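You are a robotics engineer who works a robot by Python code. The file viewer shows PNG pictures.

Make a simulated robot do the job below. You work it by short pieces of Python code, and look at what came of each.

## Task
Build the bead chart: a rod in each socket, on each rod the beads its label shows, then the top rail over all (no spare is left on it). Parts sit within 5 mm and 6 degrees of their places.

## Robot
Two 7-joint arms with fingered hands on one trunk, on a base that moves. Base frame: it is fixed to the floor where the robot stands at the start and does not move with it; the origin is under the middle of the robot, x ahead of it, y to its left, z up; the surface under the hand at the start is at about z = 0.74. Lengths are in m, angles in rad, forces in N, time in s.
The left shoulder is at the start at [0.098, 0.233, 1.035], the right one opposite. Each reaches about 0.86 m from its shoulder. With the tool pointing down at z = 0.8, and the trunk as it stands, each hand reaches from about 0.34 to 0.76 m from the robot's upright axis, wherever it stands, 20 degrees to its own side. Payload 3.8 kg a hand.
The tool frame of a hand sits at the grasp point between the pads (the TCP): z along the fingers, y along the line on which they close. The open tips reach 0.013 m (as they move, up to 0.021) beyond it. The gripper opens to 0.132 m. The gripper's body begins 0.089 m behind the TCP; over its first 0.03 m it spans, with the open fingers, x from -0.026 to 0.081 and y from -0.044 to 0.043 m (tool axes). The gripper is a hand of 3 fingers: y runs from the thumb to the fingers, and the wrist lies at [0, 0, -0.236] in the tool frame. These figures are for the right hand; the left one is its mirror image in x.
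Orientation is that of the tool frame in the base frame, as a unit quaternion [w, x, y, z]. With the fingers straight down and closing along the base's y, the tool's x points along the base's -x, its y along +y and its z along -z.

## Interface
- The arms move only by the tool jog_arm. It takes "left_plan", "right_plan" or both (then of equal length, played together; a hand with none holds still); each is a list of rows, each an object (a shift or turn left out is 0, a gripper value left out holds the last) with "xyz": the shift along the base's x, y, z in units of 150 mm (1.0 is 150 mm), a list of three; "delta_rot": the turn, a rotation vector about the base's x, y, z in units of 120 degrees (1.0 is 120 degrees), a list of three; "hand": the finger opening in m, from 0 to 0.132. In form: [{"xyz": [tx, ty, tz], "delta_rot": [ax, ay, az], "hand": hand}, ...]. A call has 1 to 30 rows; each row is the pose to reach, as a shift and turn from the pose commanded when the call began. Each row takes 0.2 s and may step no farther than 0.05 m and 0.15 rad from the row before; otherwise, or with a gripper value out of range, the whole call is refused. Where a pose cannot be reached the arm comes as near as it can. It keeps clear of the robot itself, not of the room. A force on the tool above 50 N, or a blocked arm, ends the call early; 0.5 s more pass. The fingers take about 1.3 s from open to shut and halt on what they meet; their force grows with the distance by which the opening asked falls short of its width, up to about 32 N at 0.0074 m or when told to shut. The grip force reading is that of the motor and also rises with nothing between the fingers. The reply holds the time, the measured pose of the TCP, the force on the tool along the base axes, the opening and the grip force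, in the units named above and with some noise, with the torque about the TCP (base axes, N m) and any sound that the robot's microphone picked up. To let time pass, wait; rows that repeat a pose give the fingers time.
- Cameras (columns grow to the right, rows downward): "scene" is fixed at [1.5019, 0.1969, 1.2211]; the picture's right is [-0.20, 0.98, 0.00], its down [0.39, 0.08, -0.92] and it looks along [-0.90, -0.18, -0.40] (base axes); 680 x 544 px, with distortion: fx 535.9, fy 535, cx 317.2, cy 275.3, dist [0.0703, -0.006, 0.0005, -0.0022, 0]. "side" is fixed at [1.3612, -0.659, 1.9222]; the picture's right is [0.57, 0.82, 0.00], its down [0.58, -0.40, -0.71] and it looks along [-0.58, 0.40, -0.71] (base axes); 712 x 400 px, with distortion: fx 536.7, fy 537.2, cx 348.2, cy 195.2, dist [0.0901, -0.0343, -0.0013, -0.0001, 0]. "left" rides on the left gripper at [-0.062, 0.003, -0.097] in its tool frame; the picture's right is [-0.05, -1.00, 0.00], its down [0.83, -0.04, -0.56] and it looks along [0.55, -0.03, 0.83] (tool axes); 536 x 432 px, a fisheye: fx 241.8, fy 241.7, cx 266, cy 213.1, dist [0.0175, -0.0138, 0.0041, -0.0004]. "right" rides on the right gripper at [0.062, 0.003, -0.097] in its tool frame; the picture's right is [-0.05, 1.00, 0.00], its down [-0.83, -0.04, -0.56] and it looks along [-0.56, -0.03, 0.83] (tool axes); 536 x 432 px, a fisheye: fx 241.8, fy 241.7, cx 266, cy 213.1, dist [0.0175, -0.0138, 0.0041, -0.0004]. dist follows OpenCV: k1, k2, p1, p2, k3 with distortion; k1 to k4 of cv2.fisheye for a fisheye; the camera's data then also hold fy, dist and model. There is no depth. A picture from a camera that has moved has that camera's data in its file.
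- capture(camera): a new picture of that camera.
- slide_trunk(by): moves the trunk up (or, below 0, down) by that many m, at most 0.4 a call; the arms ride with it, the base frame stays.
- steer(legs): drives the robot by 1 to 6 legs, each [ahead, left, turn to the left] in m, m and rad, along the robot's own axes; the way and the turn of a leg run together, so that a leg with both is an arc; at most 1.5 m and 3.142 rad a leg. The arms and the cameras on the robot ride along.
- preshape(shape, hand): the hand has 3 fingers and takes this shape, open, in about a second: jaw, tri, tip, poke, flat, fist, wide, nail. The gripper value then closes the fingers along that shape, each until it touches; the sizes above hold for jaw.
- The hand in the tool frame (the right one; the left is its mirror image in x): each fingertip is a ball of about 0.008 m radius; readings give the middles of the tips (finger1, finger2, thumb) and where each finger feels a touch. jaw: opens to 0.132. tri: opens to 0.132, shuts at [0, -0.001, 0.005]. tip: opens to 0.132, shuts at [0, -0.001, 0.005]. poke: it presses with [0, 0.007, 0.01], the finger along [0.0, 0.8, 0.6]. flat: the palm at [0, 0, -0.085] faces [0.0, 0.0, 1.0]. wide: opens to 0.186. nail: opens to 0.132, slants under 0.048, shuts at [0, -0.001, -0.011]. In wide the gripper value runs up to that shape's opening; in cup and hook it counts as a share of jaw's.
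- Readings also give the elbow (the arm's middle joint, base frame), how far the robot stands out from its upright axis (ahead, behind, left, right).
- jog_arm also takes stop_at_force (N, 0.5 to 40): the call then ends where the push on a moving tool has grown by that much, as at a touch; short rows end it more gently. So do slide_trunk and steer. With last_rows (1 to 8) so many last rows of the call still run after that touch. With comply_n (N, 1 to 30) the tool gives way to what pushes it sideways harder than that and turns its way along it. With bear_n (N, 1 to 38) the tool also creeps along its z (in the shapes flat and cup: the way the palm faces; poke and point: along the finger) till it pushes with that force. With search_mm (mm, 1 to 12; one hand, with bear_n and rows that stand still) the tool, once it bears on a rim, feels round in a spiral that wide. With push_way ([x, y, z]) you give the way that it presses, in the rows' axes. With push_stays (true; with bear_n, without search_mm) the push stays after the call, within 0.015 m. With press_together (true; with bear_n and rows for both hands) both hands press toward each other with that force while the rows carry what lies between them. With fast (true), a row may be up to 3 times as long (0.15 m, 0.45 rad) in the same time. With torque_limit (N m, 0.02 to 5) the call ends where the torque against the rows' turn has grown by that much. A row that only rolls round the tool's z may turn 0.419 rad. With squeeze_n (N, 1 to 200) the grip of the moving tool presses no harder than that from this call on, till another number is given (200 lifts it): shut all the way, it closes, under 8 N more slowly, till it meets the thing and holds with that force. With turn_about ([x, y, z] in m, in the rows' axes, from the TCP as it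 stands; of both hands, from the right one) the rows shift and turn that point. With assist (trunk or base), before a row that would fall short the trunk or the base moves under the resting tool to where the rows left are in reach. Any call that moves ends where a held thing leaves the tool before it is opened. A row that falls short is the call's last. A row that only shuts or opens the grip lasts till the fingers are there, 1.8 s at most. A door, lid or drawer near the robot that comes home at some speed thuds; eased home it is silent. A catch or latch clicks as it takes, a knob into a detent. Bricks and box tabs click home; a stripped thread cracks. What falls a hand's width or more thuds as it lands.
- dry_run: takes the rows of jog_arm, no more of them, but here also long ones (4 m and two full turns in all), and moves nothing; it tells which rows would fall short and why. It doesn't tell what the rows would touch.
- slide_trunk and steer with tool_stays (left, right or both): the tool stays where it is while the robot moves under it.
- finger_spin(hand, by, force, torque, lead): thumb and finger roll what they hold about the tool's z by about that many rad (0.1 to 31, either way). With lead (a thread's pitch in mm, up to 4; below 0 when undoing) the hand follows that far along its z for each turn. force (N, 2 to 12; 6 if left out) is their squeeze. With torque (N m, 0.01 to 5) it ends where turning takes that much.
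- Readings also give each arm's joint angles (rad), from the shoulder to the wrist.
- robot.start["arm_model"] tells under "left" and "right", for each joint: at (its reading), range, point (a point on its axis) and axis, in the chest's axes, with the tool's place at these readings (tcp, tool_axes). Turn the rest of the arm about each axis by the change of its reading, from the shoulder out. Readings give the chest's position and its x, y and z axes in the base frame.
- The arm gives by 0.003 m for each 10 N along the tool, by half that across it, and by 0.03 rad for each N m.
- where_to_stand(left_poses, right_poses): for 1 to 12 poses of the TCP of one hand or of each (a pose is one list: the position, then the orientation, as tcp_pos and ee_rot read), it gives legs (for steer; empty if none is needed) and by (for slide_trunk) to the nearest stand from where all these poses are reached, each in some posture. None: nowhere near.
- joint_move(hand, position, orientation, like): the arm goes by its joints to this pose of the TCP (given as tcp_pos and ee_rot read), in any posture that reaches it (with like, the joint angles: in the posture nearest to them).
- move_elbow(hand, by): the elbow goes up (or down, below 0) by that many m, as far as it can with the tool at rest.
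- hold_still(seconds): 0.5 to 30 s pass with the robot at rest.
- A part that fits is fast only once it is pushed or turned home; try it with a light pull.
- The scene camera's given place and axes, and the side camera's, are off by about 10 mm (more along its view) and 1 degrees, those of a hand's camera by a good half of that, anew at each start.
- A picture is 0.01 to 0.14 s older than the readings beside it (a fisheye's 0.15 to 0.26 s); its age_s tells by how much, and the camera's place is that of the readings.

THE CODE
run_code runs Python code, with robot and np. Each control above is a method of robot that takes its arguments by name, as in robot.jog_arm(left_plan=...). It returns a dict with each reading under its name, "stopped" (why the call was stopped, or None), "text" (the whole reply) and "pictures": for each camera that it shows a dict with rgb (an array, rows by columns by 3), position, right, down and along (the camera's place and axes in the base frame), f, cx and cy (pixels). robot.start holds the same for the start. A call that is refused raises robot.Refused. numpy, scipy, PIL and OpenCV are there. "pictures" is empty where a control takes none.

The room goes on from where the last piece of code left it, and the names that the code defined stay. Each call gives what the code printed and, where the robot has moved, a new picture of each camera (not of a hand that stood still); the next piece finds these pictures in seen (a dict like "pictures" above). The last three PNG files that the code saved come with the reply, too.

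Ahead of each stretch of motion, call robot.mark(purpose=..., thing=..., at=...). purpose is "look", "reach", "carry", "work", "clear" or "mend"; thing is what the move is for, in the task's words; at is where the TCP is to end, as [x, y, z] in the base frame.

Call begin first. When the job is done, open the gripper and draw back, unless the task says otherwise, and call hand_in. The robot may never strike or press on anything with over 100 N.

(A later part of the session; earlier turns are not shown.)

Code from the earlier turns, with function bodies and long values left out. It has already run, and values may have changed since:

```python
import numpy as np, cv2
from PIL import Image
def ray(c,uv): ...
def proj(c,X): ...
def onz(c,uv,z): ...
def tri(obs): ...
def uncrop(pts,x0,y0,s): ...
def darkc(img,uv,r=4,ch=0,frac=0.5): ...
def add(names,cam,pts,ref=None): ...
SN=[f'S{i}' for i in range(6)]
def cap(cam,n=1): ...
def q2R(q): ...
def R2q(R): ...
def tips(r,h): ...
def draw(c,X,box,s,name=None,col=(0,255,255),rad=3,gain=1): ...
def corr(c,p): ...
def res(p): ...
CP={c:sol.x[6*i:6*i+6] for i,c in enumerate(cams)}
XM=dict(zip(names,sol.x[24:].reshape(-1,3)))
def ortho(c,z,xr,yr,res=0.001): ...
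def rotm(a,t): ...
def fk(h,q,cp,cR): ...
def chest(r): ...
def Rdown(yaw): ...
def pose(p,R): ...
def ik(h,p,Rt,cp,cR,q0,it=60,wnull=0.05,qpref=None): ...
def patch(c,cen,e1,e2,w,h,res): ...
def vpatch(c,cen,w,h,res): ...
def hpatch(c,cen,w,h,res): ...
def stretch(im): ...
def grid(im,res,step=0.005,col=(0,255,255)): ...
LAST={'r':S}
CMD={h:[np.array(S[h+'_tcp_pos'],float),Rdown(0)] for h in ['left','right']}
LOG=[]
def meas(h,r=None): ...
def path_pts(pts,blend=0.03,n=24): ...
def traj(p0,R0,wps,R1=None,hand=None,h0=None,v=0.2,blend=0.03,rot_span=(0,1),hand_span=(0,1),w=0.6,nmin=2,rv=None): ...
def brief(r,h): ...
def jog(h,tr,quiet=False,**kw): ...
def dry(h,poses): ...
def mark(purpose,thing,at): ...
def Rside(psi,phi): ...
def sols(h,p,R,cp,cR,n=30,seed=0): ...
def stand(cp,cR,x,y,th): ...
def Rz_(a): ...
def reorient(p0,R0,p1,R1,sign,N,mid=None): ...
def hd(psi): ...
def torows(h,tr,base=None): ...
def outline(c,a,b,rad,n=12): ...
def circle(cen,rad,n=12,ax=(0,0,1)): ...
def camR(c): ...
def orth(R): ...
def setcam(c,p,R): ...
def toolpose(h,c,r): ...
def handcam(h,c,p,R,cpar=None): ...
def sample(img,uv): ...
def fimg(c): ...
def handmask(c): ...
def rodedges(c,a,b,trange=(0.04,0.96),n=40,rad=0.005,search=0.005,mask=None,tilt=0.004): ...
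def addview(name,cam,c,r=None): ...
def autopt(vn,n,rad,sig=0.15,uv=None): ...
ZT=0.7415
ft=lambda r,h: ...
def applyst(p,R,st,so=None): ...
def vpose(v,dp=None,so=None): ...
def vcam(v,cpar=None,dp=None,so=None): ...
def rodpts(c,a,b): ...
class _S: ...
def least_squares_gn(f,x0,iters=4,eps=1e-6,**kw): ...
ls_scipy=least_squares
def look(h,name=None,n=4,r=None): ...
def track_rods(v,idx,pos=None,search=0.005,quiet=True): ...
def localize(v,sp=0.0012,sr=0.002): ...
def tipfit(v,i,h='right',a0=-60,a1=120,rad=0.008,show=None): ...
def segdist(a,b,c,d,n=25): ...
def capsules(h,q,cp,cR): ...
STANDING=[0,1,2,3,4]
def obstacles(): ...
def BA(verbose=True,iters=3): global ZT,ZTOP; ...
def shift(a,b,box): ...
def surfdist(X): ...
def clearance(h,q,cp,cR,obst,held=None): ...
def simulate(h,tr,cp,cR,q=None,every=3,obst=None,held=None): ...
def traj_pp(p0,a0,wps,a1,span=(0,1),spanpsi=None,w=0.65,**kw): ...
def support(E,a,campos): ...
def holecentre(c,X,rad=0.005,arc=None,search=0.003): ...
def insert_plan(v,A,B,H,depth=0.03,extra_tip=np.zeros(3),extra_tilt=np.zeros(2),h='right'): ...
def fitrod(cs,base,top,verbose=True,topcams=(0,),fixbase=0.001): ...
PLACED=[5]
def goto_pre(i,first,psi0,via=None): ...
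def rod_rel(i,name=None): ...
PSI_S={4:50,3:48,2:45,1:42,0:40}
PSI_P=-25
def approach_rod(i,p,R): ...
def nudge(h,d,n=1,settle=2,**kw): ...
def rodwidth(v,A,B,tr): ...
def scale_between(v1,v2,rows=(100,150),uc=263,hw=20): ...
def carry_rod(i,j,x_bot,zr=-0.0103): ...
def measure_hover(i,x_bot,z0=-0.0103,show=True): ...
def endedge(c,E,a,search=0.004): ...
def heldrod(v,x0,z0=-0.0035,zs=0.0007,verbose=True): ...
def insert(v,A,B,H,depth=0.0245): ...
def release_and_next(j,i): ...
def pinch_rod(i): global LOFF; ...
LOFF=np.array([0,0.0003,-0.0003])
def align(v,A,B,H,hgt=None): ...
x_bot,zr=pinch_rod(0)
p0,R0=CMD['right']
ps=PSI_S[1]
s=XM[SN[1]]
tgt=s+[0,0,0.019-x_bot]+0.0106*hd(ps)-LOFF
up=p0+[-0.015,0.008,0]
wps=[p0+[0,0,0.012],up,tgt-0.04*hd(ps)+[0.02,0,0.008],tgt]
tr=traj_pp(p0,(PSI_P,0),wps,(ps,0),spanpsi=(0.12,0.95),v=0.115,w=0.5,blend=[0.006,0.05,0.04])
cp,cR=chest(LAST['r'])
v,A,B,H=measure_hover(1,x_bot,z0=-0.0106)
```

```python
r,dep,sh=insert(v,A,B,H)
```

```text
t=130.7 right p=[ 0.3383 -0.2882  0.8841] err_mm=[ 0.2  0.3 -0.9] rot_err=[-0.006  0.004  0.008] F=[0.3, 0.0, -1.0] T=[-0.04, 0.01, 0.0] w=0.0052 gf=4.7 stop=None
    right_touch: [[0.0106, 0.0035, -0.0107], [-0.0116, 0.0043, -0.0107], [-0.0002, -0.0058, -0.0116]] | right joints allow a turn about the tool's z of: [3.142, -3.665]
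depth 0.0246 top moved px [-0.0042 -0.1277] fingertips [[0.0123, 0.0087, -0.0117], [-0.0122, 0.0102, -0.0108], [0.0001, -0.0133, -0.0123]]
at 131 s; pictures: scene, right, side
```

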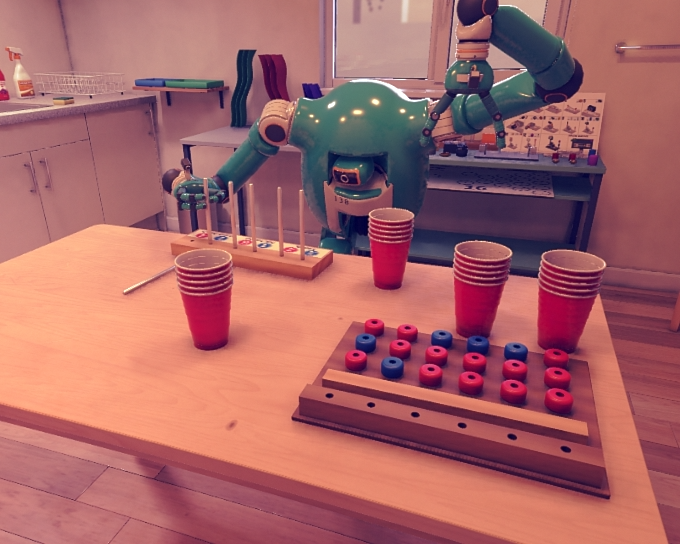

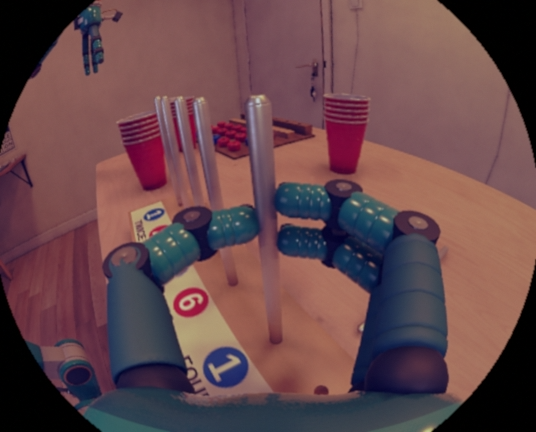

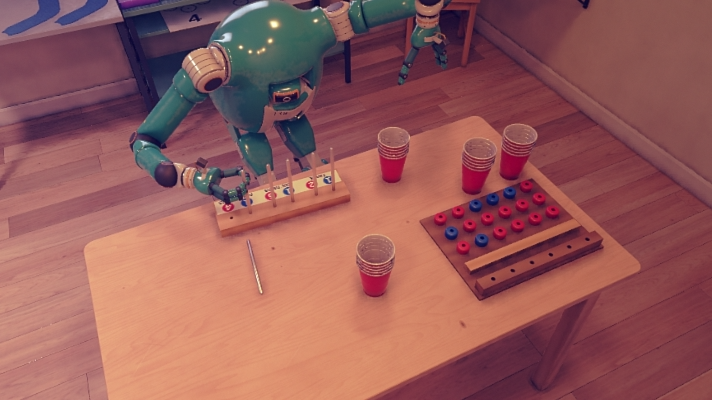

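```python
for k,(h,tr,kw,r_) in enumerate(LOG):
    p,R,g=tr[-1]; print(k,h,len(tr),np.round(p,4),np.round(R[:,2],2),np.round(R[:,0],2),g,kw,'|',np.round(r_[h+'_tcp_pos'],4),r_['stopped'] and r_['stopped'][:30], r_.get(h+'_touch'))
```

```text
0 right 8 [ 0.5063 -0.3433  0.96  ] [ 0.  0. -1.] [-0.98  0.17  0.  ] 0.03 {} | [ 0.5066 -0.3443  0.9604] None None
1 right 29 [ 0.4499 -0.3228  0.868 ] [ 0.92 -0.33 -0.21] [ 0.2  -0.07  0.98] 0.034 {} | [ 0.4486 -0.3232  0.8705] None None
2 right 8 [ 0.4989 -0.3421  0.868 ] [ 0.92 -0.33 -0.21] [ 0.2  -0.07  0.98] None {} | [ 0.4986 -0.3419  0.8676] None None
3 right 4 [ 0.4989 -0.3421  0.868 ] [ 0.92 -0.33 -0.21] [ 0.2  -0.07  0.98] 0.0 {'squeeze_n': 20} | [ 0.4986 -0.3417  0.8676] None [[0.0109, 0.0061, 0.0045], [-0.0119, 0.0051, 0.006], [0.0012, -0.0028, 0.005]]
4 right 16 [ 0.3867 -0.0492  0.9169] [ 0.89  0.41 -0.21] [0.19 0.09 0.98] None {} | [ 0.4964 -0.341   0.8813] stopped in row 3 (right hand): None
5 right 6 [ 0.4336 -0.3817  0.8617] [ 0.94 -0.34  0.  ] [0. 0. 1.] None {} | [ 0.4344 -0.3829  0.8619] None None
6 right 2 [ 0.4336 -0.3817  0.8617] [ 0.94 -0.34  0.  ] [0. 0. 1.] 0.024 {} | [ 0.4346 -0.3825  0.8623] None None
7 right 23 [ 0.4   -0.322  0.83 ] [-0.  0. -1.] [-0.44  0.9   0.  ] None {} | [ 0.3992 -0.3217  0.8291] None None
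8 right 7 [ 0.5445 -0.3203  0.7484] [-0.  0. -1.] [-0.44  0.9   0.  ] None {} | [ 0.545  -0.3201  0.7476] None None
9 right 4 [ 0.5445 -0.3203  0.7484] [-0.  0. -1.] [-0.44  0.9   0.  ] None {'bear_n': 3} | [ 0.5451 -0.3185  0.7446] None None
10 right 3 [ 0.5451 -0.3185  0.7446] [-0.  0. -1.] [-0.44  0.9   0.  ] 0.0 {'bear_n': 3, 'squeeze_n': 5} | [ 0.5454 -0.3181  0.7444] None [[0.0117, 0.0023, -0.0032], [-0.0106, 0.0027, -0.0031], [-0.0006, -0.0065, -0.0028]]
11 right 5 [ 0.5454 -0.3181  0.7364] [-0.  0. -1.] [-0.44  0.9   0.  ] 0.018 {'stop_at_force': 2.5} | [ 0.5465 -0.3197  0.7362] stopped in row 5 (right hand): [None, None, [-0.0016, -0.018, -0.0028]]
12 right 2 [ 0.5465 -0.3197  0.7362] [-0.  0. -1.] [-0.44  0.9   0.  ] 0.0 {'bear_n': 3, 'squeeze_n': 5} | [ 0.5457 -0.3201  0.7368] None [[0.0114, 0.0075, -0.0066], [-0.0122, 0.0055, -0.0082], [0.0004, -0.0049, -0.01]]
13 right 4 [ 0.5457 -0.3201  0.7548] [-0.  0. -1.] [-0.44  0.9   0.  ] None {} | [ 0.5454 -0.3208  0.7523] None [[0.0082, 0.0045, -0.0058], [-0.0133, 0.004, -0.0029], [-0.0023, -0.0047, -0.0037]]
14 right 3 [ 0.5457 -0.3201  0.7434] [-0.  0. -1.] [-0.44  0.9   0.  ] None {} | [ 0.5456 -0.3213  0.7428] None [[0.0105, 0.0036, -0.0045], [-0.0116, 0.0049, -0.0025], [-0.0002, -0.0057, -0.0043]]
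15 right 7 [ 0.5457 -0.3201  0.7654] [-0.  0. -1.] [-0.44  0.9   0.  ] 0.0 {'squeeze_n': 10} | [ 0.5456 -0.3223  0.7624] None [[0.0112, 0.0044, -0.0026], [-0.0113, 0.0041, -0.0029], [-0.0007, -0.0059, -0.0036]]
16 right 28 [ 0.3943 -0.0455  0.8976] [ 0.64  0.77 -0.  ] [0. 0. 1.] None {} | [ 0.3939 -0.0455  0.8995] None [[0.013, 0.0037, -0.0039], [-0.0159, 0.0043, -0.0036], [-0.004, -0.0059, -0.0044]]
17 right 10 [ 0.3954 -0.0482  0.8487] [0.64 0.77 0.02] [-0.02 -0.02  1.  ] None {'stop_at_force': 3} | [ 0.3956 -0.0485  0.8538] stopped in row 10 (right hand) None
18 right 11 [ 0.3848 -0.0223  0.9671] [ 0.64  0.77 -0.  ] [-0. -0.  1.] 0.022 {} | [ 0.3849 -0.0205  0.9676] None None
19 right 10 [ 0.3818 -0.0293  0.9481] [ 0.64  0.77 -0.  ] [-0. -0.  1.] None {'stop_at_force': 10} | [ 0.3803 -0.0264  0.9551] stopped in row 10 (right hand) [None, [-0.0185, 0.0216, -0.011], None]
20 right 21 [ 0.4667 -0.3938  0.888 ] [ 0.94 -0.34 -0.  ] [ 0. -0.  1.] 0.022 {} | [ 0.4672 -0.3957  0.8878] None None
21 right 7 [ 0.499  -0.4051  0.888 ] [ 0.94 -0.34  0.  ] [0. 0. 1.] None {} | [ 0.5    -0.4074  0.8874] None None
22 right 2 [ 0.499  -0.4051  0.888 ] [ 0.94 -0.34  0.  ] [0. 0. 1.] 0.0 {'squeeze_n': 5} | [ 0.5    -0.4074  0.8874] None [[0.0109, 0.0032, -0.0026], [-0.0118, 0.0035, -0.0037], [-0.0006, -0.0061, -0.0046]]
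23 right 19 [ 0.381  -0.0959  0.9391] [ 0.64  0.77 -0.  ] [0. 0. 1.] 0.0 {'squeeze_n': 10} | [ 0.3829 -0.0972  0.9391] None [[0.0122, 0.0032, -0.0031], [-0.0105, 0.0024, -0.0026], [0.0009, -0.0067, -0.0032]]
24 right 9 [ 0.381  -0.0972  0.8984] [0.64 0.77 0.01] [-0.01 -0.    1.  ] None {'stop_at_force': 2.5} | [ 0.3803 -0.0985  0.8986] None [[0.0108, 0.002, -0.0028], [-0.0144, 0.0039, -0.0036], [0.0016, -0.0059, -0.0028]]
25 right 1 [ 0.381  -0.0972  0.8984] [0.64 0.77 0.01] [-0.01 -0.    1.  ] 0.022 {} | [ 0.3803 -0.0984  0.8991] None None
26 right 20 [ 0.4561 -0.4516  0.8873] [ 0.94 -0.34 -0.  ] [ 0. -0.  1.] 0.022 {} | [ 0.4586 -0.4521  0.8866] None None
27 right 7 [ 0.4877 -0.4647  0.8873] [ 0.94 -0.34  0.  ] [0. 0. 1.] None {} | [ 0.4888 -0.4648  0.8876] None None
28 right 2 [ 0.4877 -0.4647  0.8873] [ 0.94 -0.34  0.  ] [0. 0. 1.] 0.0 {'squeeze_n': 5} | [ 0.4887 -0.4648  0.8874] None [[0.0108, 0.0031, -0.0031], [-0.0127, 0.0042, -0.0031], [-0.0049, -0.0068, -0.0028]]
29 right 18 [ 0.3629 -0.1668  0.9385] [ 0.67  0.74 -0.  ] [0. 0. 1.] 0.0 {'squeeze_n': 10} | [ 0.4433 -0.3946  0.9513] stopped in row 8 (right hand): None
30 right 9 [ 0.4487 -0.5134  0.8714] [ 0.94 -0.34 -0.  ] [ 0. -0.  1.] 0.022 {} | [ 0.4514 -0.5161  0.8694] None None
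31 right 6 [ 0.4805 -0.525   0.8714] [ 0.91 -0.42  0.01] [-0.01  0.    1.  ] None {} | [ 0.4812 -0.5248  0.8709] None None
32 right 3 [ 0.4825 -0.5268  0.8714] [ 0.91 -0.42  0.01] [-0.01  0.    1.  ] None {} | [ 0.4816 -0.5275  0.8704] None None
33 right 2 [ 0.4825 -0.5268  0.8714] [ 0.91 -0.42  0.01] [-0.01  0.    1.  ] 0.0 {'squeeze_n': 5} | [ 0.4816 -0.5275  0.8707] None [[0.0116, 0.0037, -0.0108], [-0.0107, 0.0038, -0.0103], [0.0002, -0.005, -0.011]]
34 right 23 [ 0.368  -0.1637  0.9245] [ 0.67  0.74 -0.  ] [0. 0. 1.] None {} | [ 0.3692 -0.1643  0.9229] None [[0.0103, 0.0029, -0.0107], [-0.0122, 0.0025, -0.0108], [0.0006, -0.0067, -0.0096]]
35 right 9 [ 0.367  -0.1663  0.8814] [ 0.67  0.74 -0.01] [0.01 0.01 1.  ] None {'stop_at_force': 2.0} | [ 0.3666 -0.1675  0.8804] None [[0.0111, 0.0028, -0.0118], [-0.0123, 0.0038, -0.0103], [-0.0001, -0.0065, -0.0102]]
36 right 1 [ 0.367  -0.1663  0.8814] [ 0.67  0.74 -0.01] [0.01 0.01 1.  ] 0.022 {} | [ 0.3664 -0.1675  0.8807] None None
37 right 24 [ 0.4727 -0.5865  0.8723] [ 0.91 -0.42 -0.  ] [ 0. -0.  1.] 0.022 {} | [ 0.4729 -0.5857  0.8717] None None
38 right 2 [ 0.4727 -0.5865  0.8723] [ 0.91 -0.42 -0.  ] [ 0. -0.  1.] 0.0 {'squeeze_n': 5} | [ 0.4728 -0.5856  0.8713] None [[0.0121, 0.0037, -0.0111], [-0.0105, 0.0043, -0.0106], [-0.0002, -0.005, -0.011]]
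39 right 23 [ 0.3535 -0.2193  0.9254] [ 0.71  0.71 -0.  ] [0. 0. 1.] None {} | [ 0.3532 -0.2187  0.9232] None [[0.0123, 0.0041, -0.011], [-0.0107, 0.0033, -0.0123], [-0.0002, -0.0059, -0.0105]]
40 right 5 [ 0.3563 -0.2194  0.9252] [0.71 0.71 0.04] [-0.04 -0.01  1.  ] None {} | [ 0.3571 -0.2214  0.9234] None [[0.012, 0.0045, -0.0115], [-0.011, 0.003, -0.0119], [-0.0004, -0.0058, -0.0103]]
41 right 7 [ 0.355  -0.2181  0.9193] [ 0.71  0.71 -0.  ] [-0.01  0.01  1.  ] None {} | [ 0.3547 -0.2192  0.9186] None [[0.0113, 0.0041, -0.0115], [-0.0103, 0.0035, -0.0106], [-0.0001, -0.006, -0.0112]]
42 right 9 [ 0.355  -0.2185  0.8819] [ 0.71  0.71 -0.  ] [-0.01  0.01  1.  ] None {'stop_at_force': 2.0} | [ 0.3557 -0.2208  0.8818] None [[0.0121, 0.0037, -0.0114], [-0.0108, 0.0029, -0.0111], [0.0001, -0.0065, -0.0114]]
43 right 1 [ 0.355  -0.2185  0.8819] [ 0.71  0.71 -0.  ] [-0.01  0.01  1.  ] 0.022 {} | [ 0.3557 -0.2208  0.8819] None None
44 right 23 [ 0.4633 -0.646   0.8736] [ 0.91 -0.42 -0.  ] [ 0. -0.  1.] 0.022 {} | [ 0.4636 -0.6458  0.8748] None None
45 right 2 [ 0.4633 -0.646   0.8736] [ 0.91 -0.42 -0.  ] [ 0. -0.  1.] 0.0 {'squeeze_n': 5} | [ 0.4634 -0.6457  0.8746] None [[0.0115, 0.004, -0.0112], [-0.0115, 0.0053, -0.0113], [-0.0004, -0.0062, -0.0119]]
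46 right 23 [ 0.3368 -0.2883  0.9268] [ 0.74  0.67 -0.  ] [0. 0. 1.] None {} | [ 0.3365 -0.289   0.9266] None [[0.0113, 0.0025, -0.0111], [-0.0123, 0.004, -0.011], [-0.0004, -0.0062, -0.0123]]
47 right 9 [ 0.3381 -0.2885  0.885 ] [0.74 0.67 0.01] [ 0.   -0.02  1.  ] None {'stop_at_force': 2.0} | [ 0.3383 -0.2882  0.8841] None [[0.0106, 0.0035, -0.0107], [-0.0116, 0.0043, -0.0107], [-0.0002, -0.0058, -0.0116]]
at 131 s; pictures: none, as the robot has not moved
```

```python
cs=corr(cap('scene',6),CP['scene']); cd=corr(cap('side',6),CP['side'])
def fitlying(cams,a,b,z=ZT+0.005,ends=True):
    a=np.array([*a[:2],z]); b=np.array([*b[:2],z]); d=b-a; x=np.r_[(a+b)[:2]/2,np.arctan2(d[1],d[0])]
    def AB(x):
        e=np.array([np.cos(x[2]),np.sin(x[2]),0]); m=np.r_[x[:2],z]; return m-0.095*e,m+0.095*e,e
    x0=x.copy()
    for it in range(3):
        a,b,e=AB(x); obs=[]
        for c in cams:
            E=rodedges(c,a,b,n=40,trange=(0.05,0.95),mask=handmask(c) if c['model']=='fisheye' else None,search=0.007 if it==0 else 0.002,tilt=0.012 if it==0 else 0.002)
            en=[]
            if it>0 and ends:
                for P_,sg in ((a,-1),(b,1)):
                    u,g=endedge(c,P_,sg*e,0.007 if it==1 else 0.003)
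                    if u is not None: en.append((sg,u))
            obs.append((c,None if E is None else ray(c,E[:,:2]),en))
        def f(x):
            a,b,e=AB(x); r=[(x[:2]-x0[:2])/0.01]
            for c,D,en in obs:
                if D is not None:
                    n=np.cross(e,a-c['position']); n/=np.linalg.norm(n); r.append((D@n)*c['f']/(0.15*np.sqrt(len(D))))
                for sg,u in en:
                    X,e_,d=support(b if sg>0 else a,sg*e,c['position']); r.append([((ray(c,u)[0]-(X-c['position'])/np.linalg.norm(X-c['position']))@e_)*c['f']/0.5])
            return np.concatenate(r)
        s=ls_scipy(f,x,loss='soft_l1',x_scale=[0.001,0.001,0.01]); x=s.x
    a,b,e=AB(x); print('ends',a,b,'mid',(a+b)/2,'dir',round(np.degrees(x[2]),2),'cost',round(2*s.cost,1),[(None if o[1] is None else len(o[1]),len(o[2])) for o in obs])
    return a,b
La,Lb=fitlying([cd],(0.40,-0.344),(0.568,-0.397))
La,Lb=fitlying([cs,cd],La,Lb)
u=proj(cd,(La+Lb)/2)[0].astype(int); i1=draw(cd,rodpts(cd,La,Lb),(u[0]-35,u[1]-40,u[0]+35,u[1]+40),8,rad=2)
u=proj(cs,(La+Lb)/2)[0].astype(int); i2=draw(cs,rodpts(cs,La,Lb),(u[0]-45,u[1]-40,u[0]+45,u[1]+40),8,rad=2)
Image.fromarray(np.hstack([i1,i2])).save('a.png')
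```

```text
ends [ 0.3903 -0.3388  0.7454] [ 0.5719 -0.3945  0.7454] mid [ 0.4811 -0.3666  0.7454] dir -17.04 cost 1.1 [(27, 2)]
ends [ 0.3932 -0.3394  0.7454] [ 0.575  -0.3946  0.7454] mid [ 0.4841 -0.367   0.7454] dir -16.91 cost 22.7 [(4, 1), (30, 2)]
at 131 s; pictures: a.png
```

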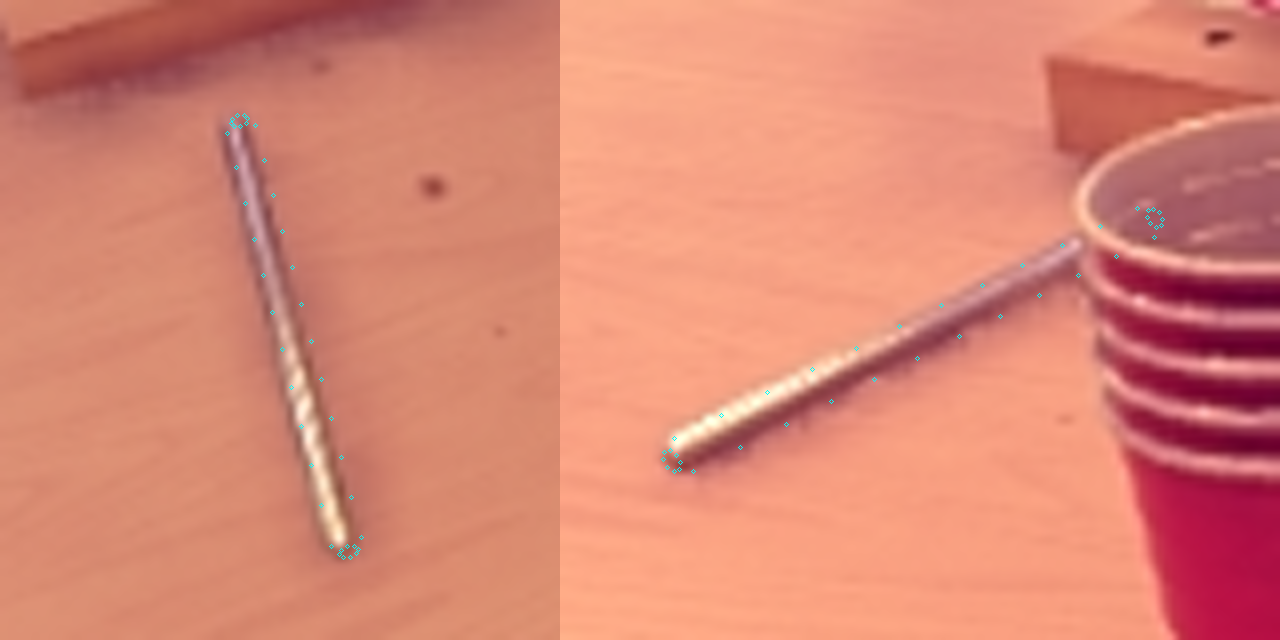

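```python
if 1 not in PLACED: PLACED.append(1)
p0,R0=CMD['right']; psL=-17.0
Lm=np.array([0.482,-0.3685,0]); hov=np.r_[Lm[:2]+0.004*hd(psL)[:2],0.772]
wps=[p0-0.04*hd(42),np.array([0.35,-0.385,0.895]),hov+[-0.02,0,0.06],hov]
trA=traj_pp(p0,(42,0),wps,(psL,90),span=(0.12,0.9),spanpsi=(0.12,0.8),v=0.18,w=0.7,blend=[0.015,0.04,0.04]); print(len(trA))
cp,cR=chest(LAST['r']); q=simulate('right',trA+[(hov-[0,0,0.036],trA[-1][1],None)],cp,cR,every=2)
for ps in (40,55,70):
    g=hov-[0,0,0.036]; s=XM['S0']; tgt=s+[0,0,0.017+0.099]+0.004*hd(ps)
    wps=[g+[0,0,0.03],g+[-0.01,-0.03,0.15],tgt+[0.03,-0.04,0.01],tgt]
    trB=traj_pp(g,(psL,90),wps,(ps,0),span=(0.15,0.9),spanpsi=(0.3,0.95),v=0.115,w=0.55,blend=[0.01,0.05,0.03]); print('ps',ps,len(trB))
    simulate('right',trB+[(tgt-[0,0,0.042],trB[-1][1],None)],cp,cR,q=q,every=4,held=(np.array([-0.099,0,-0.004]),np.array([0.091,0,-0.004]),0.005))
```

```text
24
1 [ 0.07  0.7   0.65  2.16  2.09 -0.82  0.52] 0.0 0.0 elbow [-0.13 -0.43  0.79] [('knuckles', (0.01, 'set1')), ('brk', (0.052, 'table'))]
3 [ 0.02  0.7   0.72  2.15  2.12 -0.86  0.52] 0.0 0.0 elbow [-0.15 -0.43  0.8 ] [('knuckles', (0.034, 'set1')), ('brk', (0.057, 'table'))]
5 [-0.08  0.85  0.76  2.19  1.99 -0.74  0.73] 0.0 0.0 elbow [-0.15 -0.46  0.85] [('knuckles', (0.036, 'set1')), ('brk', (0.079, 'table'))]
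7 [-0.24  1.08  0.82  2.23  1.75 -0.58  1.12] 0.0 0.0 elbow [-0.15 -0.5   0.92] [('knuckles', (0.029, 'set1')), ('wrist', (0.097, 'set1'))]
9 [-0.38  1.33  0.9   2.24  1.39 -0.6   1.71] 0.0 0.0 elbow [-0.12 -0.53  1.  ] [('knuckles', (0.019, 'set1')), ('wrist', (0.078, 'set1'))]
11 [-0.34  1.57  0.88  2.19  1.25 -0.82  2.12] 0.0 0.0 elbow [-0.05 -0.53  1.04] [('knuckles', (0.017, 'set1')), ('wrist', (0.049, 'set1'))]
13 [-0.32  1.85  0.83  2.04  1.37 -0.95  2.33] 0.0 0.0 elbow [ 0.02 -0.51  1.1 ] [('wrist', (0.032, 'set1')), ('knuckles', (0.037, 'set1'))]
15 [-0.37  2.13  0.79  1.8   1.65 -0.99  2.35] 0.0 0.0 elbow [ 0.08 -0.48  1.14] [('wrist', (0.043, 'set1')), ('brk', (0.047, 'set1'))]
17 [-0.5   2.35  0.79  1.51  1.95 -1.05  2.25] 0.0 0.0 elbow [ 0.13 -0.43  1.15] [('brk', (0.064, 'set1')), ('wrist', (0.071, 'set1'))]
19 [-0.67  2.5   0.84  1.22  2.18 -1.15  2.08] 0.0 0.0 elbow [ 0.18 -0.4   1.14] [('knuckles', (0.083, 'table')), ('brk', (0.092, 'set1'))]
21 [-0.84  2.57  0.98  1.06  2.18 -1.22  2.02] 0.0 0.0 elbow [ 0.2  -0.39  1.11] [('knuckles', (0.058, 'table')), ('fore', (0.087, 'set1'))]
23 [-0.97  2.57  1.16  1.02  2.07 -1.25  2.04] 0.0 0.0 elbow [ 0.2  -0.39  1.09] [('knuckles', (0.044, 'table')), ('fore', (0.076, 'set1'))]
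24 [-1.15  2.57  1.38  1.01  1.92 -1.24  2.07] 0.002 0.0 elbow [ 0.2  -0.4   1.06] [('knuckles', (0.008, 'table')), ('fore', (0.055, 'set1'))]
ps 40 30
3 [-1.1   2.54  1.4   1.02  1.92 -1.32  2.07] 0.0 0.0 elbow [ 0.19 -0.4   1.07] [('held', (0.022, 'table')), ('knuckles', (0.042, 'table'))]
7 [-0.99  2.38  1.39  1.28  1.79 -1.24  2.21] 0.0 0.0 elbow [ 0.16 -0.44  1.1 ] [('held', (0.033, 'table')), ('knuckles', (0.085, 'table'))]
11 [-0.92  2.14  1.38  1.65  1.52 -1.04  2.33] 0.0 0.0 elbow [ 0.1  -0.48  1.11] [('held', (0.047, 'table')), ('brk', (0.073, 'set1'))]
15 [-0.94  1.83  1.35  1.99  1.22 -0.67  2.33] 0.0 0.0 elbow [ 0.   -0.51  1.11] [('held', (0.045, 'table')), ('wrist', (0.059, 'set1'))]
19 [-0.91  1.58  1.11  2.11  0.87 -0.08  2.34] 0.0 0.0 elbow [-0.08 -0.52  1.09] [('held', (0.028, 'table')), ('knuckles', (0.036, 'set1'))]
23 [-0.83  1.5   0.83  2.01  0.76  0.5   2.23] 0.0 0.0 elbow [-0.1  -0.52  1.07] [('held', (0.021, 'table')), ('knuckles', (0.043, 'set1'))]
27 [-0.79  1.51  0.68  1.99  0.71  0.77  2.18] 0.0 0.0 elbow [-0.1  -0.53  1.06] [('held', (0.014, 'table')), ('knuckles', (0.048, 'set1'))]
30 [-0.64  1.55  0.41  1.97  0.78  0.81  2.01] 0.0 0.0 elbow [-0.08 -0.53  1.05] [('held', (-0.005, 'table')), ('brk', (0.033, 'table'))]
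ps 55 33
3 [-1.1   2.55  1.39  1.01  1.92 -1.31  2.07] 0.0 0.0 elbow [ 0.2  -0.4   1.07] [('held', (0.022, 'table')), ('knuckles', (0.039, 'table'))]
7 [-1.01  2.41  1.39  1.22  1.83 -1.26  2.17] 0.0 0.0 elbow [ 0.17 -0.43  1.09] [('held', (0.031, 'table')), ('knuckles', (0.078, 'table'))]
11 [-0.93  2.21  1.38  1.55  1.6  -1.1   2.3 ] 0.0 0.0 elbow [ 0.12 -0.47  1.11] [('held', (0.044, 'table')), ('brk', (0.077, 'set1'))]
15 [-0.93  1.93  1.38  1.86  1.39 -0.8   2.22] 0.0 0.0 elbow [ 0.04 -0.51  1.11] [('held', (0.05, 'table')), ('wrist', (0.067, 'set1'))]
19 [-1.    1.68  1.28  2.01  1.57 -0.26  1.73] 0.0 0.0 elbow [-0.05 -0.52  1.11] [('held', (0.038, 'table')), ('knuckles', (0.048, 'set1'))]
23 [-0.22  1.28  0.71  1.94  2.38 -0.55  0.51] 0.0 0.0 elbow [-0.11 -0.52  0.96] [('held', (0.025, 'table')), ('knuckles', (0.045, 'set1'))]
27 [ 0.01  1.04  0.65  1.8   2.55 -0.96  0.21] 0.0 0.0 elbow [-0.1  -0.5   0.88] [('held', (0.019, 'table')), ('knuckles', (0.059, 'set1'))]
31 [ 0.02  0.99  0.62  1.83  2.58 -1.06  0.16] 0.0 0.0 elbow [-0.11 -0.49  0.86] [('held', (0.013, 'table')), ('knuckles', (0.055, 'set1'))]
33 [ 0.04  0.93  0.54  1.78  2.55 -1.09  0.08] 0.0 0.0 elbow [-0.11 -0.48  0.84] [('held', (-0.005, 'table')), ('brk', (0.042, 'table'))]
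ps 70 36
3 [-1.11  2.55  1.4   1.01  1.92 -1.31  2.07] 0.0 0.0 elbow [ 0.2  -0.4   1.07] [('held', (0.022, 'table')), ('knuckles', (0.036, 'table'))]
7 [-1.03  2.44  1.39  1.17  1.85 -1.29  2.14] 0.0 0.0 elbow [ 0.17 -0.42  1.09] [('held', (0.029, 'table')), ('knuckles', (0.072, 'table'))]
11 [-0.95  2.26  1.39  1.47  1.66 -1.15  2.29] 0.0 0.0 elbow [ 0.13 -0.46  1.11] [('held', (0.041, 'table')), ('brk', (0.081, 'set1'))]
15 [-0.93  2.02  1.4   1.76  1.48 -0.9   2.19] 0.0 0.0 elbow [ 0.06 -0.49  1.11] [('held', (0.051, 'table')), ('wrist', (0.072, 'set1'))]
19 [-0.98  1.76  1.34  1.93  1.62 -0.46  1.74] 0.0 0.0 elbow [-0.02 -0.52  1.11] [('held', (0.046, 'table')), ('knuckles', (0.06, 'set1'))]
23 [-0.45  1.53  0.8   1.87  2.57 -0.49  0.46] 0.0 0.0 elbow [-0.07 -0.53  1.04] [('held', (0.034, 'table')), ('knuckles', (0.048, 'set1'))]
27 [-0.07  1.33  0.56  1.67  2.77 -0.97  0.07] 0.0 0.0 elbow [-0.07 -0.53  0.96] [('held', (0.022, 'table')), ('knuckles', (0.064, 'set1'))]
31 [ 0.11  1.26  0.41  1.54  2.86 -1.29 -0.05] 0.0 0.0 elbow [-0.05 -0.52  0.92] [('held', (0.017, 'table')), ('knuckles', (0.071, 'set1'))]
35 [ 0.09  1.24  0.4   1.6   2.85 -1.3  -0.06] 0.0 0.0 elbow [-0.06 -0.52  0.92] [('held', (0.012, 'table')), ('knuckles', (0.058, 'set1'))]
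36 [ 0.14  1.19  0.3   1.54  2.81 -1.32 -0.13] 0.0 0.0 elbow [-0.05 -0.51  0.9 ] [('held', (-0.005, 'table')), ('knuckles', (0.046, 'table'))]
at 131 s; pictures: none, as the robot has not moved
```

```python
print([np.round(j['range'],2) for j in robot.start['arm_model']['right']['joints']] if 'joints' in robot.start['arm_model']['right'] else robot.start['arm_model']['right'])
trA2=trA+[(hov-[0,0,z],trA[-1][1],None) for z in (0.02,0.036,0.04)]
print(robot.dry_run(right_plan=torows('right',trA2))['text'])
```

```text
{'at': [1.96611, 1.18281, -0.70459, 2.08881, 1.96681, -2.0101, -0.09774], 'range': [[-1.15192, 2.96706], [-0.40143, 2.56563], [-2.56563, 2.56563], [0.03491, 2.51327], [-2.86234, 2.86234], [-2.00713, 2.00713], [-3.00197, 3.00197]], 'point': [[0.02, -0.1739, 0.0], [0.0388, -0.2346, 0.027], [0.0955, -0.299, 0.0717], [0.2327, -0.4298, 0.1976], [0.2366, -0.3514, 0.2592], [0.2075, -0.1691, 0.342], [0.2359, -0.1691, 0.2949]], 'axis': [[0.0, -0.9553, 0.2955], [0.385, -0.2727, -0.8817], [0.586, -0.6658, 0.4619], [-0.7926, -0.3525, 0.4975], [-0.1438, 0.901, 0.4093], [0.8524, -0.0973, 0.5137], [0.5161, -0.0005, -0.8565]], 'slides': [False, False, False, False, False, False, False], 'tcp': [0.3295, -0.1692, 0.1396], 'tool_axes': [[-0.8565, -0.0002, -0.5161], [0.0001, 1.0, -0.0006], [0.5161, -0.0005, -0.8565]]}
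every row is in reach
right fingertips at the last pose, as now bent (base frame): [[0.494, -0.383, 0.742], [0.471, -0.377, 0.742], [0.489, -0.358, 0.743]]
at 131 s; pictures: scene, side
```

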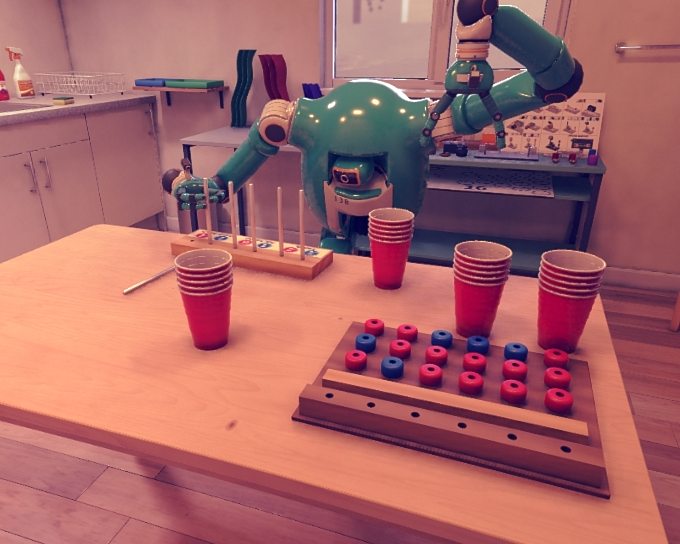

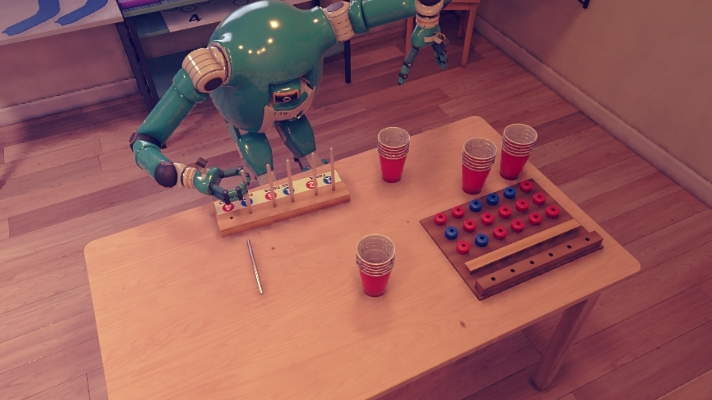

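```python
p0,R0=CMD['right']
wps=[p0-0.042*hd(42),np.array([0.34,-0.415,0.895]),hov+[-0.02,-0.01,0.06],hov]
trA=traj_pp(p0,(42,0),wps,(psL,90),span=(0.15,0.9),spanpsi=(0.15,0.8),v=0.18,w=0.7,blend=[0.015,0.04,0.04]); print(len(trA))
trA=[(p,R,0.022) for p,R,_ in trA+[trA[-1]]*2]
q=simulate('right',trA,cp,cR,every=3)
mark('clear','rod',p0-0.04*hd(42))
jog('right',[(p0,R0,0.022)],quiet=True)
mark('mend','fallen rod',hov-[0,0,0.035])
r=jog('right',trA); print(r['right_joint angles'],r['right_elbow'])
v=look('right',n=5); c=vcam(v)
La,Lb=fitlying([c],La,Lb)
u=proj(c,(La+Lb)/2)[0].astype(int); draw(c,rodpts(c,La,Lb),(u[0]-60,20,u[0]+60,432),3,'a.png',rad=2,gain=1.3);
```

```text
25
2 [ 0.04  0.68  0.69  2.16  2.13 -0.86  0.5 ] 0.0 0.0 elbow [-0.14 -0.43  0.79] [('knuckles', (0.025, 'set1')), ('brk', (0.053, 'table'))]
5 [-0.03  0.77  0.77  2.13  2.09 -0.84  0.59] 0.0 0.0 elbow [-0.15 -0.45  0.82] [('knuckles', (0.048, 'set1')), ('brk', (0.076, 'table'))]
8 [-0.26  1.05  0.87  2.19  1.83 -0.65  1.05] 0.0 0.0 elbow [-0.16 -0.5   0.92] [('knuckles', (0.052, 'set1')), ('brk', (0.114, 'table'))]
11 [-0.46  1.42  0.98  2.18  1.37 -0.69  1.84] 0.0 0.0 elbow [-0.1  -0.53  1.03] [('knuckles', (0.041, 'set1')), ('wrist', (0.089, 'set1'))]
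14 [-0.44  1.82  0.95  2.01  1.4  -0.96  2.26] 0.0 0.0 elbow [ 0.01 -0.52  1.09] [('knuckles', (0.046, 'set1')), ('wrist', (0.05, 'set1'))]
17 [-0.52  2.2   0.9   1.64  1.78 -1.07  2.29] 0.0 0.0 elbow [ 0.1  -0.46  1.14] [('brk', (0.063, 'set1')), ('wrist', (0.064, 'set1'))]
20 [-0.73  2.48  0.93  1.2   2.13 -1.2   2.08] 0.0 0.0 elbow [ 0.17 -0.41  1.13] [('knuckles', (0.084, 'table')), ('brk', (0.096, 'set1'))]
23 [-0.93  2.57  1.09  1.03  2.11 -1.24  2.03] 0.0 0.0 elbow [ 0.2  -0.39  1.1 ] [('knuckles', (0.048, 'table')), ('fore', (0.08, 'set1'))]
26 [-0.97  2.57  1.16  1.02  2.07 -1.25  2.04] 0.0 0.0 elbow [ 0.2  -0.39  1.09] [('knuckles', (0.044, 'table')), ('fore', (0.076, 'set1'))]
t=137.5 right p=[ 0.4843 -0.3695  0.7715] err_mm=[-1.5  0.2 -0.5] rot_err=[ 0.003  0.006 -0.   ] F=[0.1, -0.3, -0.5] T=[0.03, 0.03, 0.01] w=0.0207 gf=0.0 stop=None
    left_mean force: [0.13, 0.08, 0.26] | right_mean force: [-0.2, -0.1, 0.35] | right joints allow a turn about the tool's z of: [0.873, -5.061]
[-1.016, 2.557, 1.248, 1.007, 2.018, -1.283, 2.044] [0.1973, -0.3919, 1.0809]
ends [ 0.3915 -0.3451  0.7454] [ 0.5735 -0.3997  0.7454] mid [ 0.4825 -0.3724  0.7454] dir -16.7 cost 3.3 [(13, 2)]
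at 138 s; pictures: scene, right, side, a.png
```

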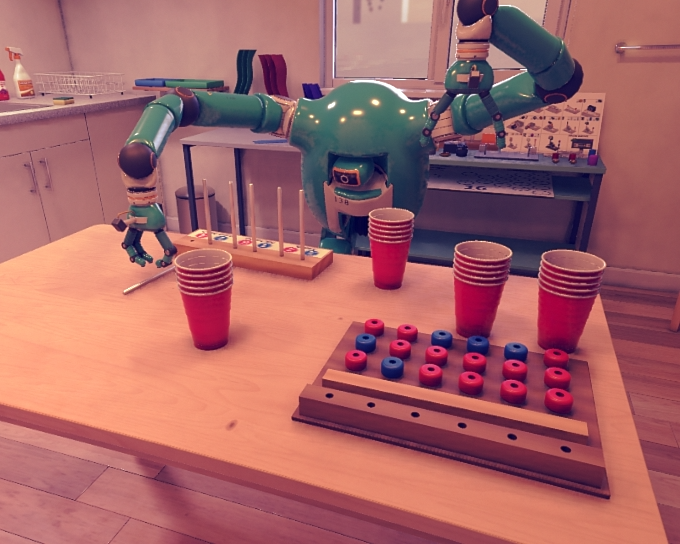

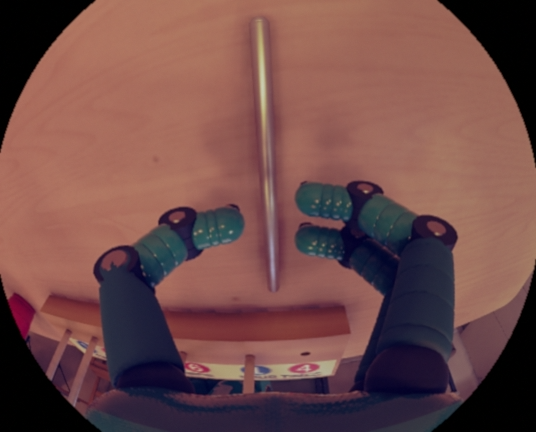

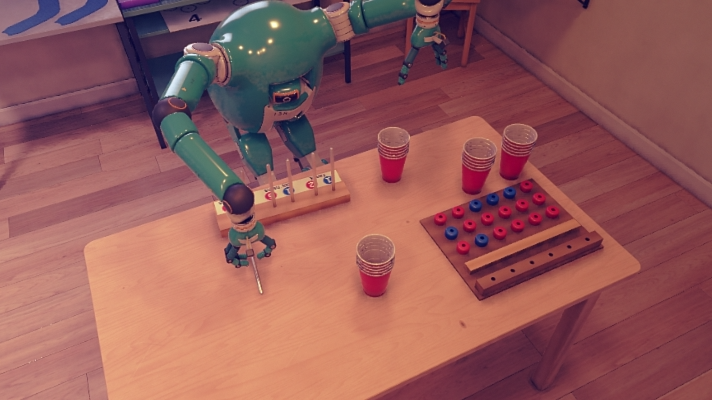

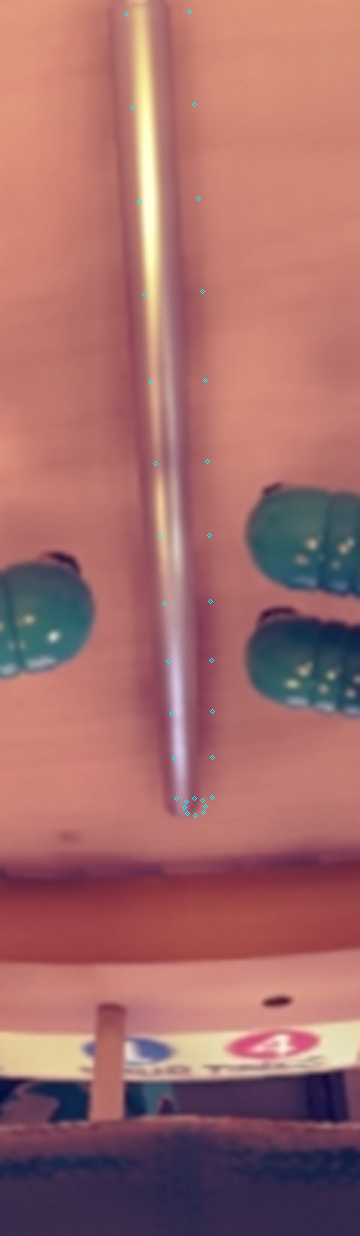

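```python
E=onz(c,[(259.5,17.5),(274,290.5)],ZT+0.005); print(E,np.linalg.norm(E[0]-E[1]))
e=(E[0]-E[1]); e/=np.linalg.norm(e); m=E.mean(0); n_=np.cross([0,0,1],e)
S,T=np.meshgrid(np.arange(-0.105,0.105,0.0002),np.arange(-0.02,0.02,0.0002))
X=m+S[...,None]*e+T[...,None]*n_
uv=proj(c,X.reshape(-1,3)).reshape(*S.shape,2).astype(np.float32)
im=cv2.remap(c['rgb'],uv[...,0],uv[...,1],cv2.INTER_CUBIC); im=np.clip(im*1.35,0,255).astype(np.uint8)
im2=im.copy()
for t in (-0.005,0.005):
    j=int(round((t+0.02)/0.0002)); im2[j,::6]=(0,255,255)
for s_ in (-0.095,0.095):
    j=int(round((s_+0.105)/0.0002)); im2[::4,j]=(0,255,255)
Image.fromarray(np.vstack([im,im2])).save('a.png')
p,R=vpose(v); print(m,np.degrees(np.arctan2(e[1],e[0])),'in tool',R.T@(m-p),R.T@e)
```

```text
[[ 0.5737 -0.3971  0.7454]
 [ 0.3898 -0.3415  0.7454]] 0.19216267278468172
[ 0.4817 -0.3693  0.7454] -16.834670952746194 in tool [-0.0026  0.0002  0.0265] [ 1.     -0.0036 -0.0067]
at 138 s; pictures: a.png
```

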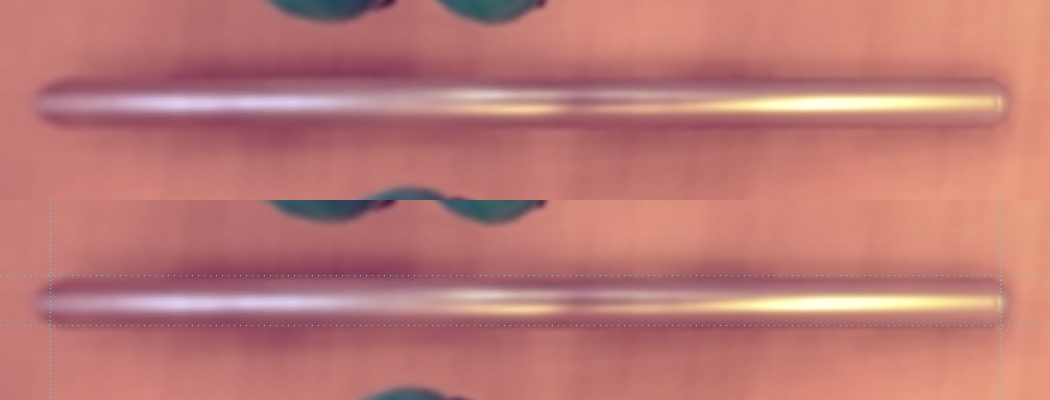

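```python
p0,R0=CMD['right']
tgt=p0+np.r_[(R@np.array([-0.0005,0.0006,0]))[:2],0]; tgt[2]=0.7355
tr=[(np.r_[tgt[:2],z],R0,0.020) for z in (0.766,0.758,0.750,0.744,0.740,0.7375,0.7355)]
r=jog('right',tr,stop_at_force=2.5); print(r['right_fingertips'])
v1=look('right',n=3); Image.fromarray(v1['c']['rgb']).save('a.png')
```

```text
t=139.2 right p=[ 0.4823 -0.3704  0.7401] err_mm=[-2.9 -0.3  4.6] rot_err=[0.003 0.006 0.002] F=[0.0, -0.1, -1.2] T=[0.01, 0.03, 0.0] w=0.0204 gf=0.0 stop=None
    right hand out of reach, approached as far as the arm can: row 6 (row 6: joint 1, 2 at its end (1 is at the shoulder); short by 0.003 m and 0.0 rad) | right joints allow a turn about the tool's z of: [0.873, -5.061]
[[0.0121, 0.0184, -0.0108], [-0.0113, 0.0187, -0.0105], [-0.0008, -0.0203, -0.0112]]
at 139 s; pictures: scene, right, side, a.png
```

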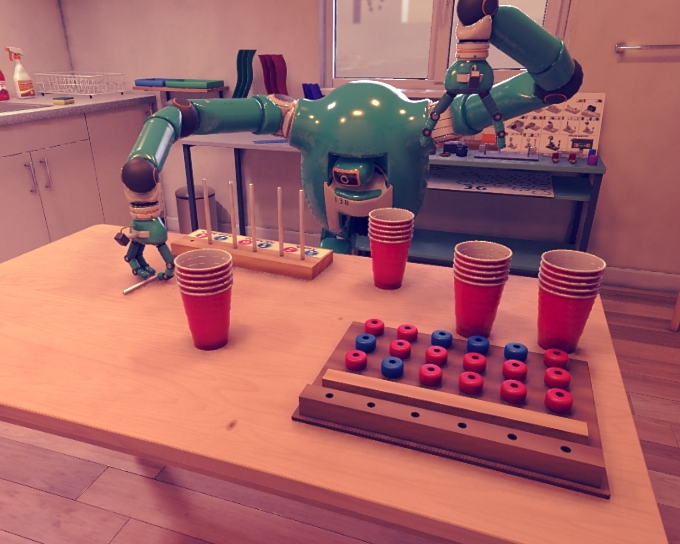

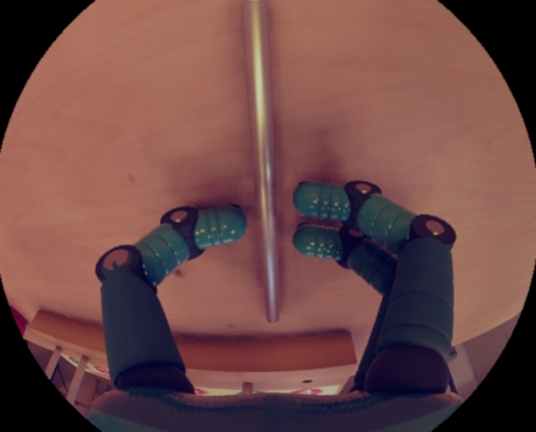

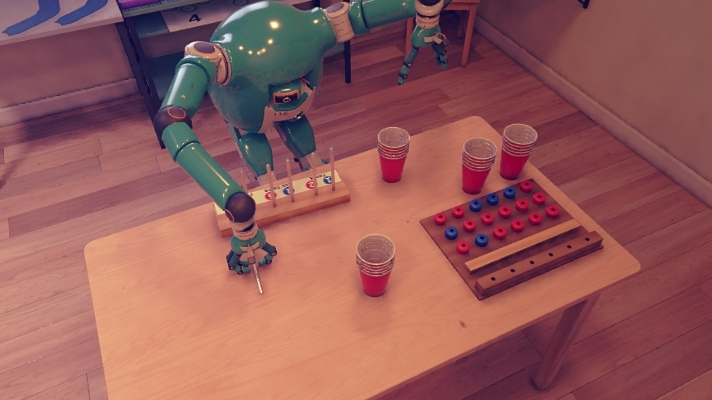

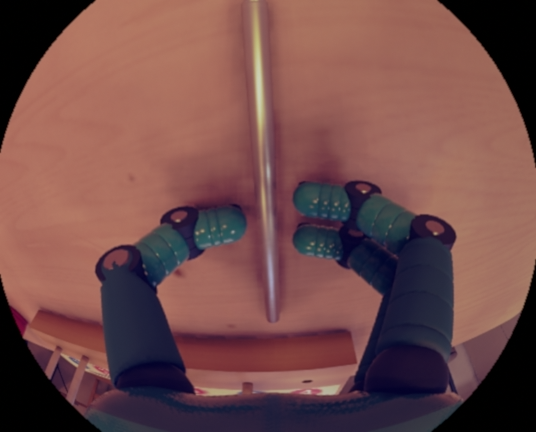

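```python
r=robot.slide_trunk(by=-0.04,tool_stays='right'); LAST['r']=r; print(r['text'])
```

```text
t: 140.5
left_tcp_pos: [0.3763, 0.2812, 1.0084]
left_ee_rot: [0.001, 0.002, 1.0, 0.001]
left_wrist_force: [-0.2, 0.4, 0.3]
left_wrist_torque: [0.01, 0.02, -0.01]
left_grip_width: 0.1319
left_grip_force: 0.0
left_shape: jaw
left_fingertips: [[-0.0112, 0.0734, 0.0051], [0.0117, 0.0738, 0.0044], [0.0001, -0.0747, 0.0043]]
left_joint angles: [2.349, 1.363, -1.1, 1.669, -1.183, 2.011, -0.614]
left_elbow: [0.2045, 0.4827, 1.1082]
right_tcp_pos: [0.4818, -0.3704, 0.7406]
right_ee_rot: [-0.002, 0.989, -0.147, 0.001]
right_wrist_force: [0.9, -0.2, -0.4]
right_wrist_torque: [0.01, -0.05, -0.03]
right_grip_width: 0.0204
right_grip_force: 0.0
right_shape: nail
right_fingertips: [[0.0121, 0.0184, -0.0108], [-0.0113, 0.0187, -0.0105], [-0.0008, -0.0203, -0.0112]]
right_joint angles: [-1.047, 2.485, 1.424, 1.089, 1.885, -1.332, 2.103]
right_elbow: [0.1919, -0.4123, 1.0365]
trunk travel left (down, up): [-0.287, 0.195]
robot x, y, heading: [-0.1197, 0.0328, -0.004]
stands out: [0.687, 0.292, 0.52, 0.52]
chest position: [-0.0612, 0.0337, 0.9895]
chest axes: [[0.8359, -0.0035, -0.5489], [0.0042, 1.0, 0.0], [0.5489, -0.0023, 0.8359]]
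at 140 s; pictures: scene, left, side
```

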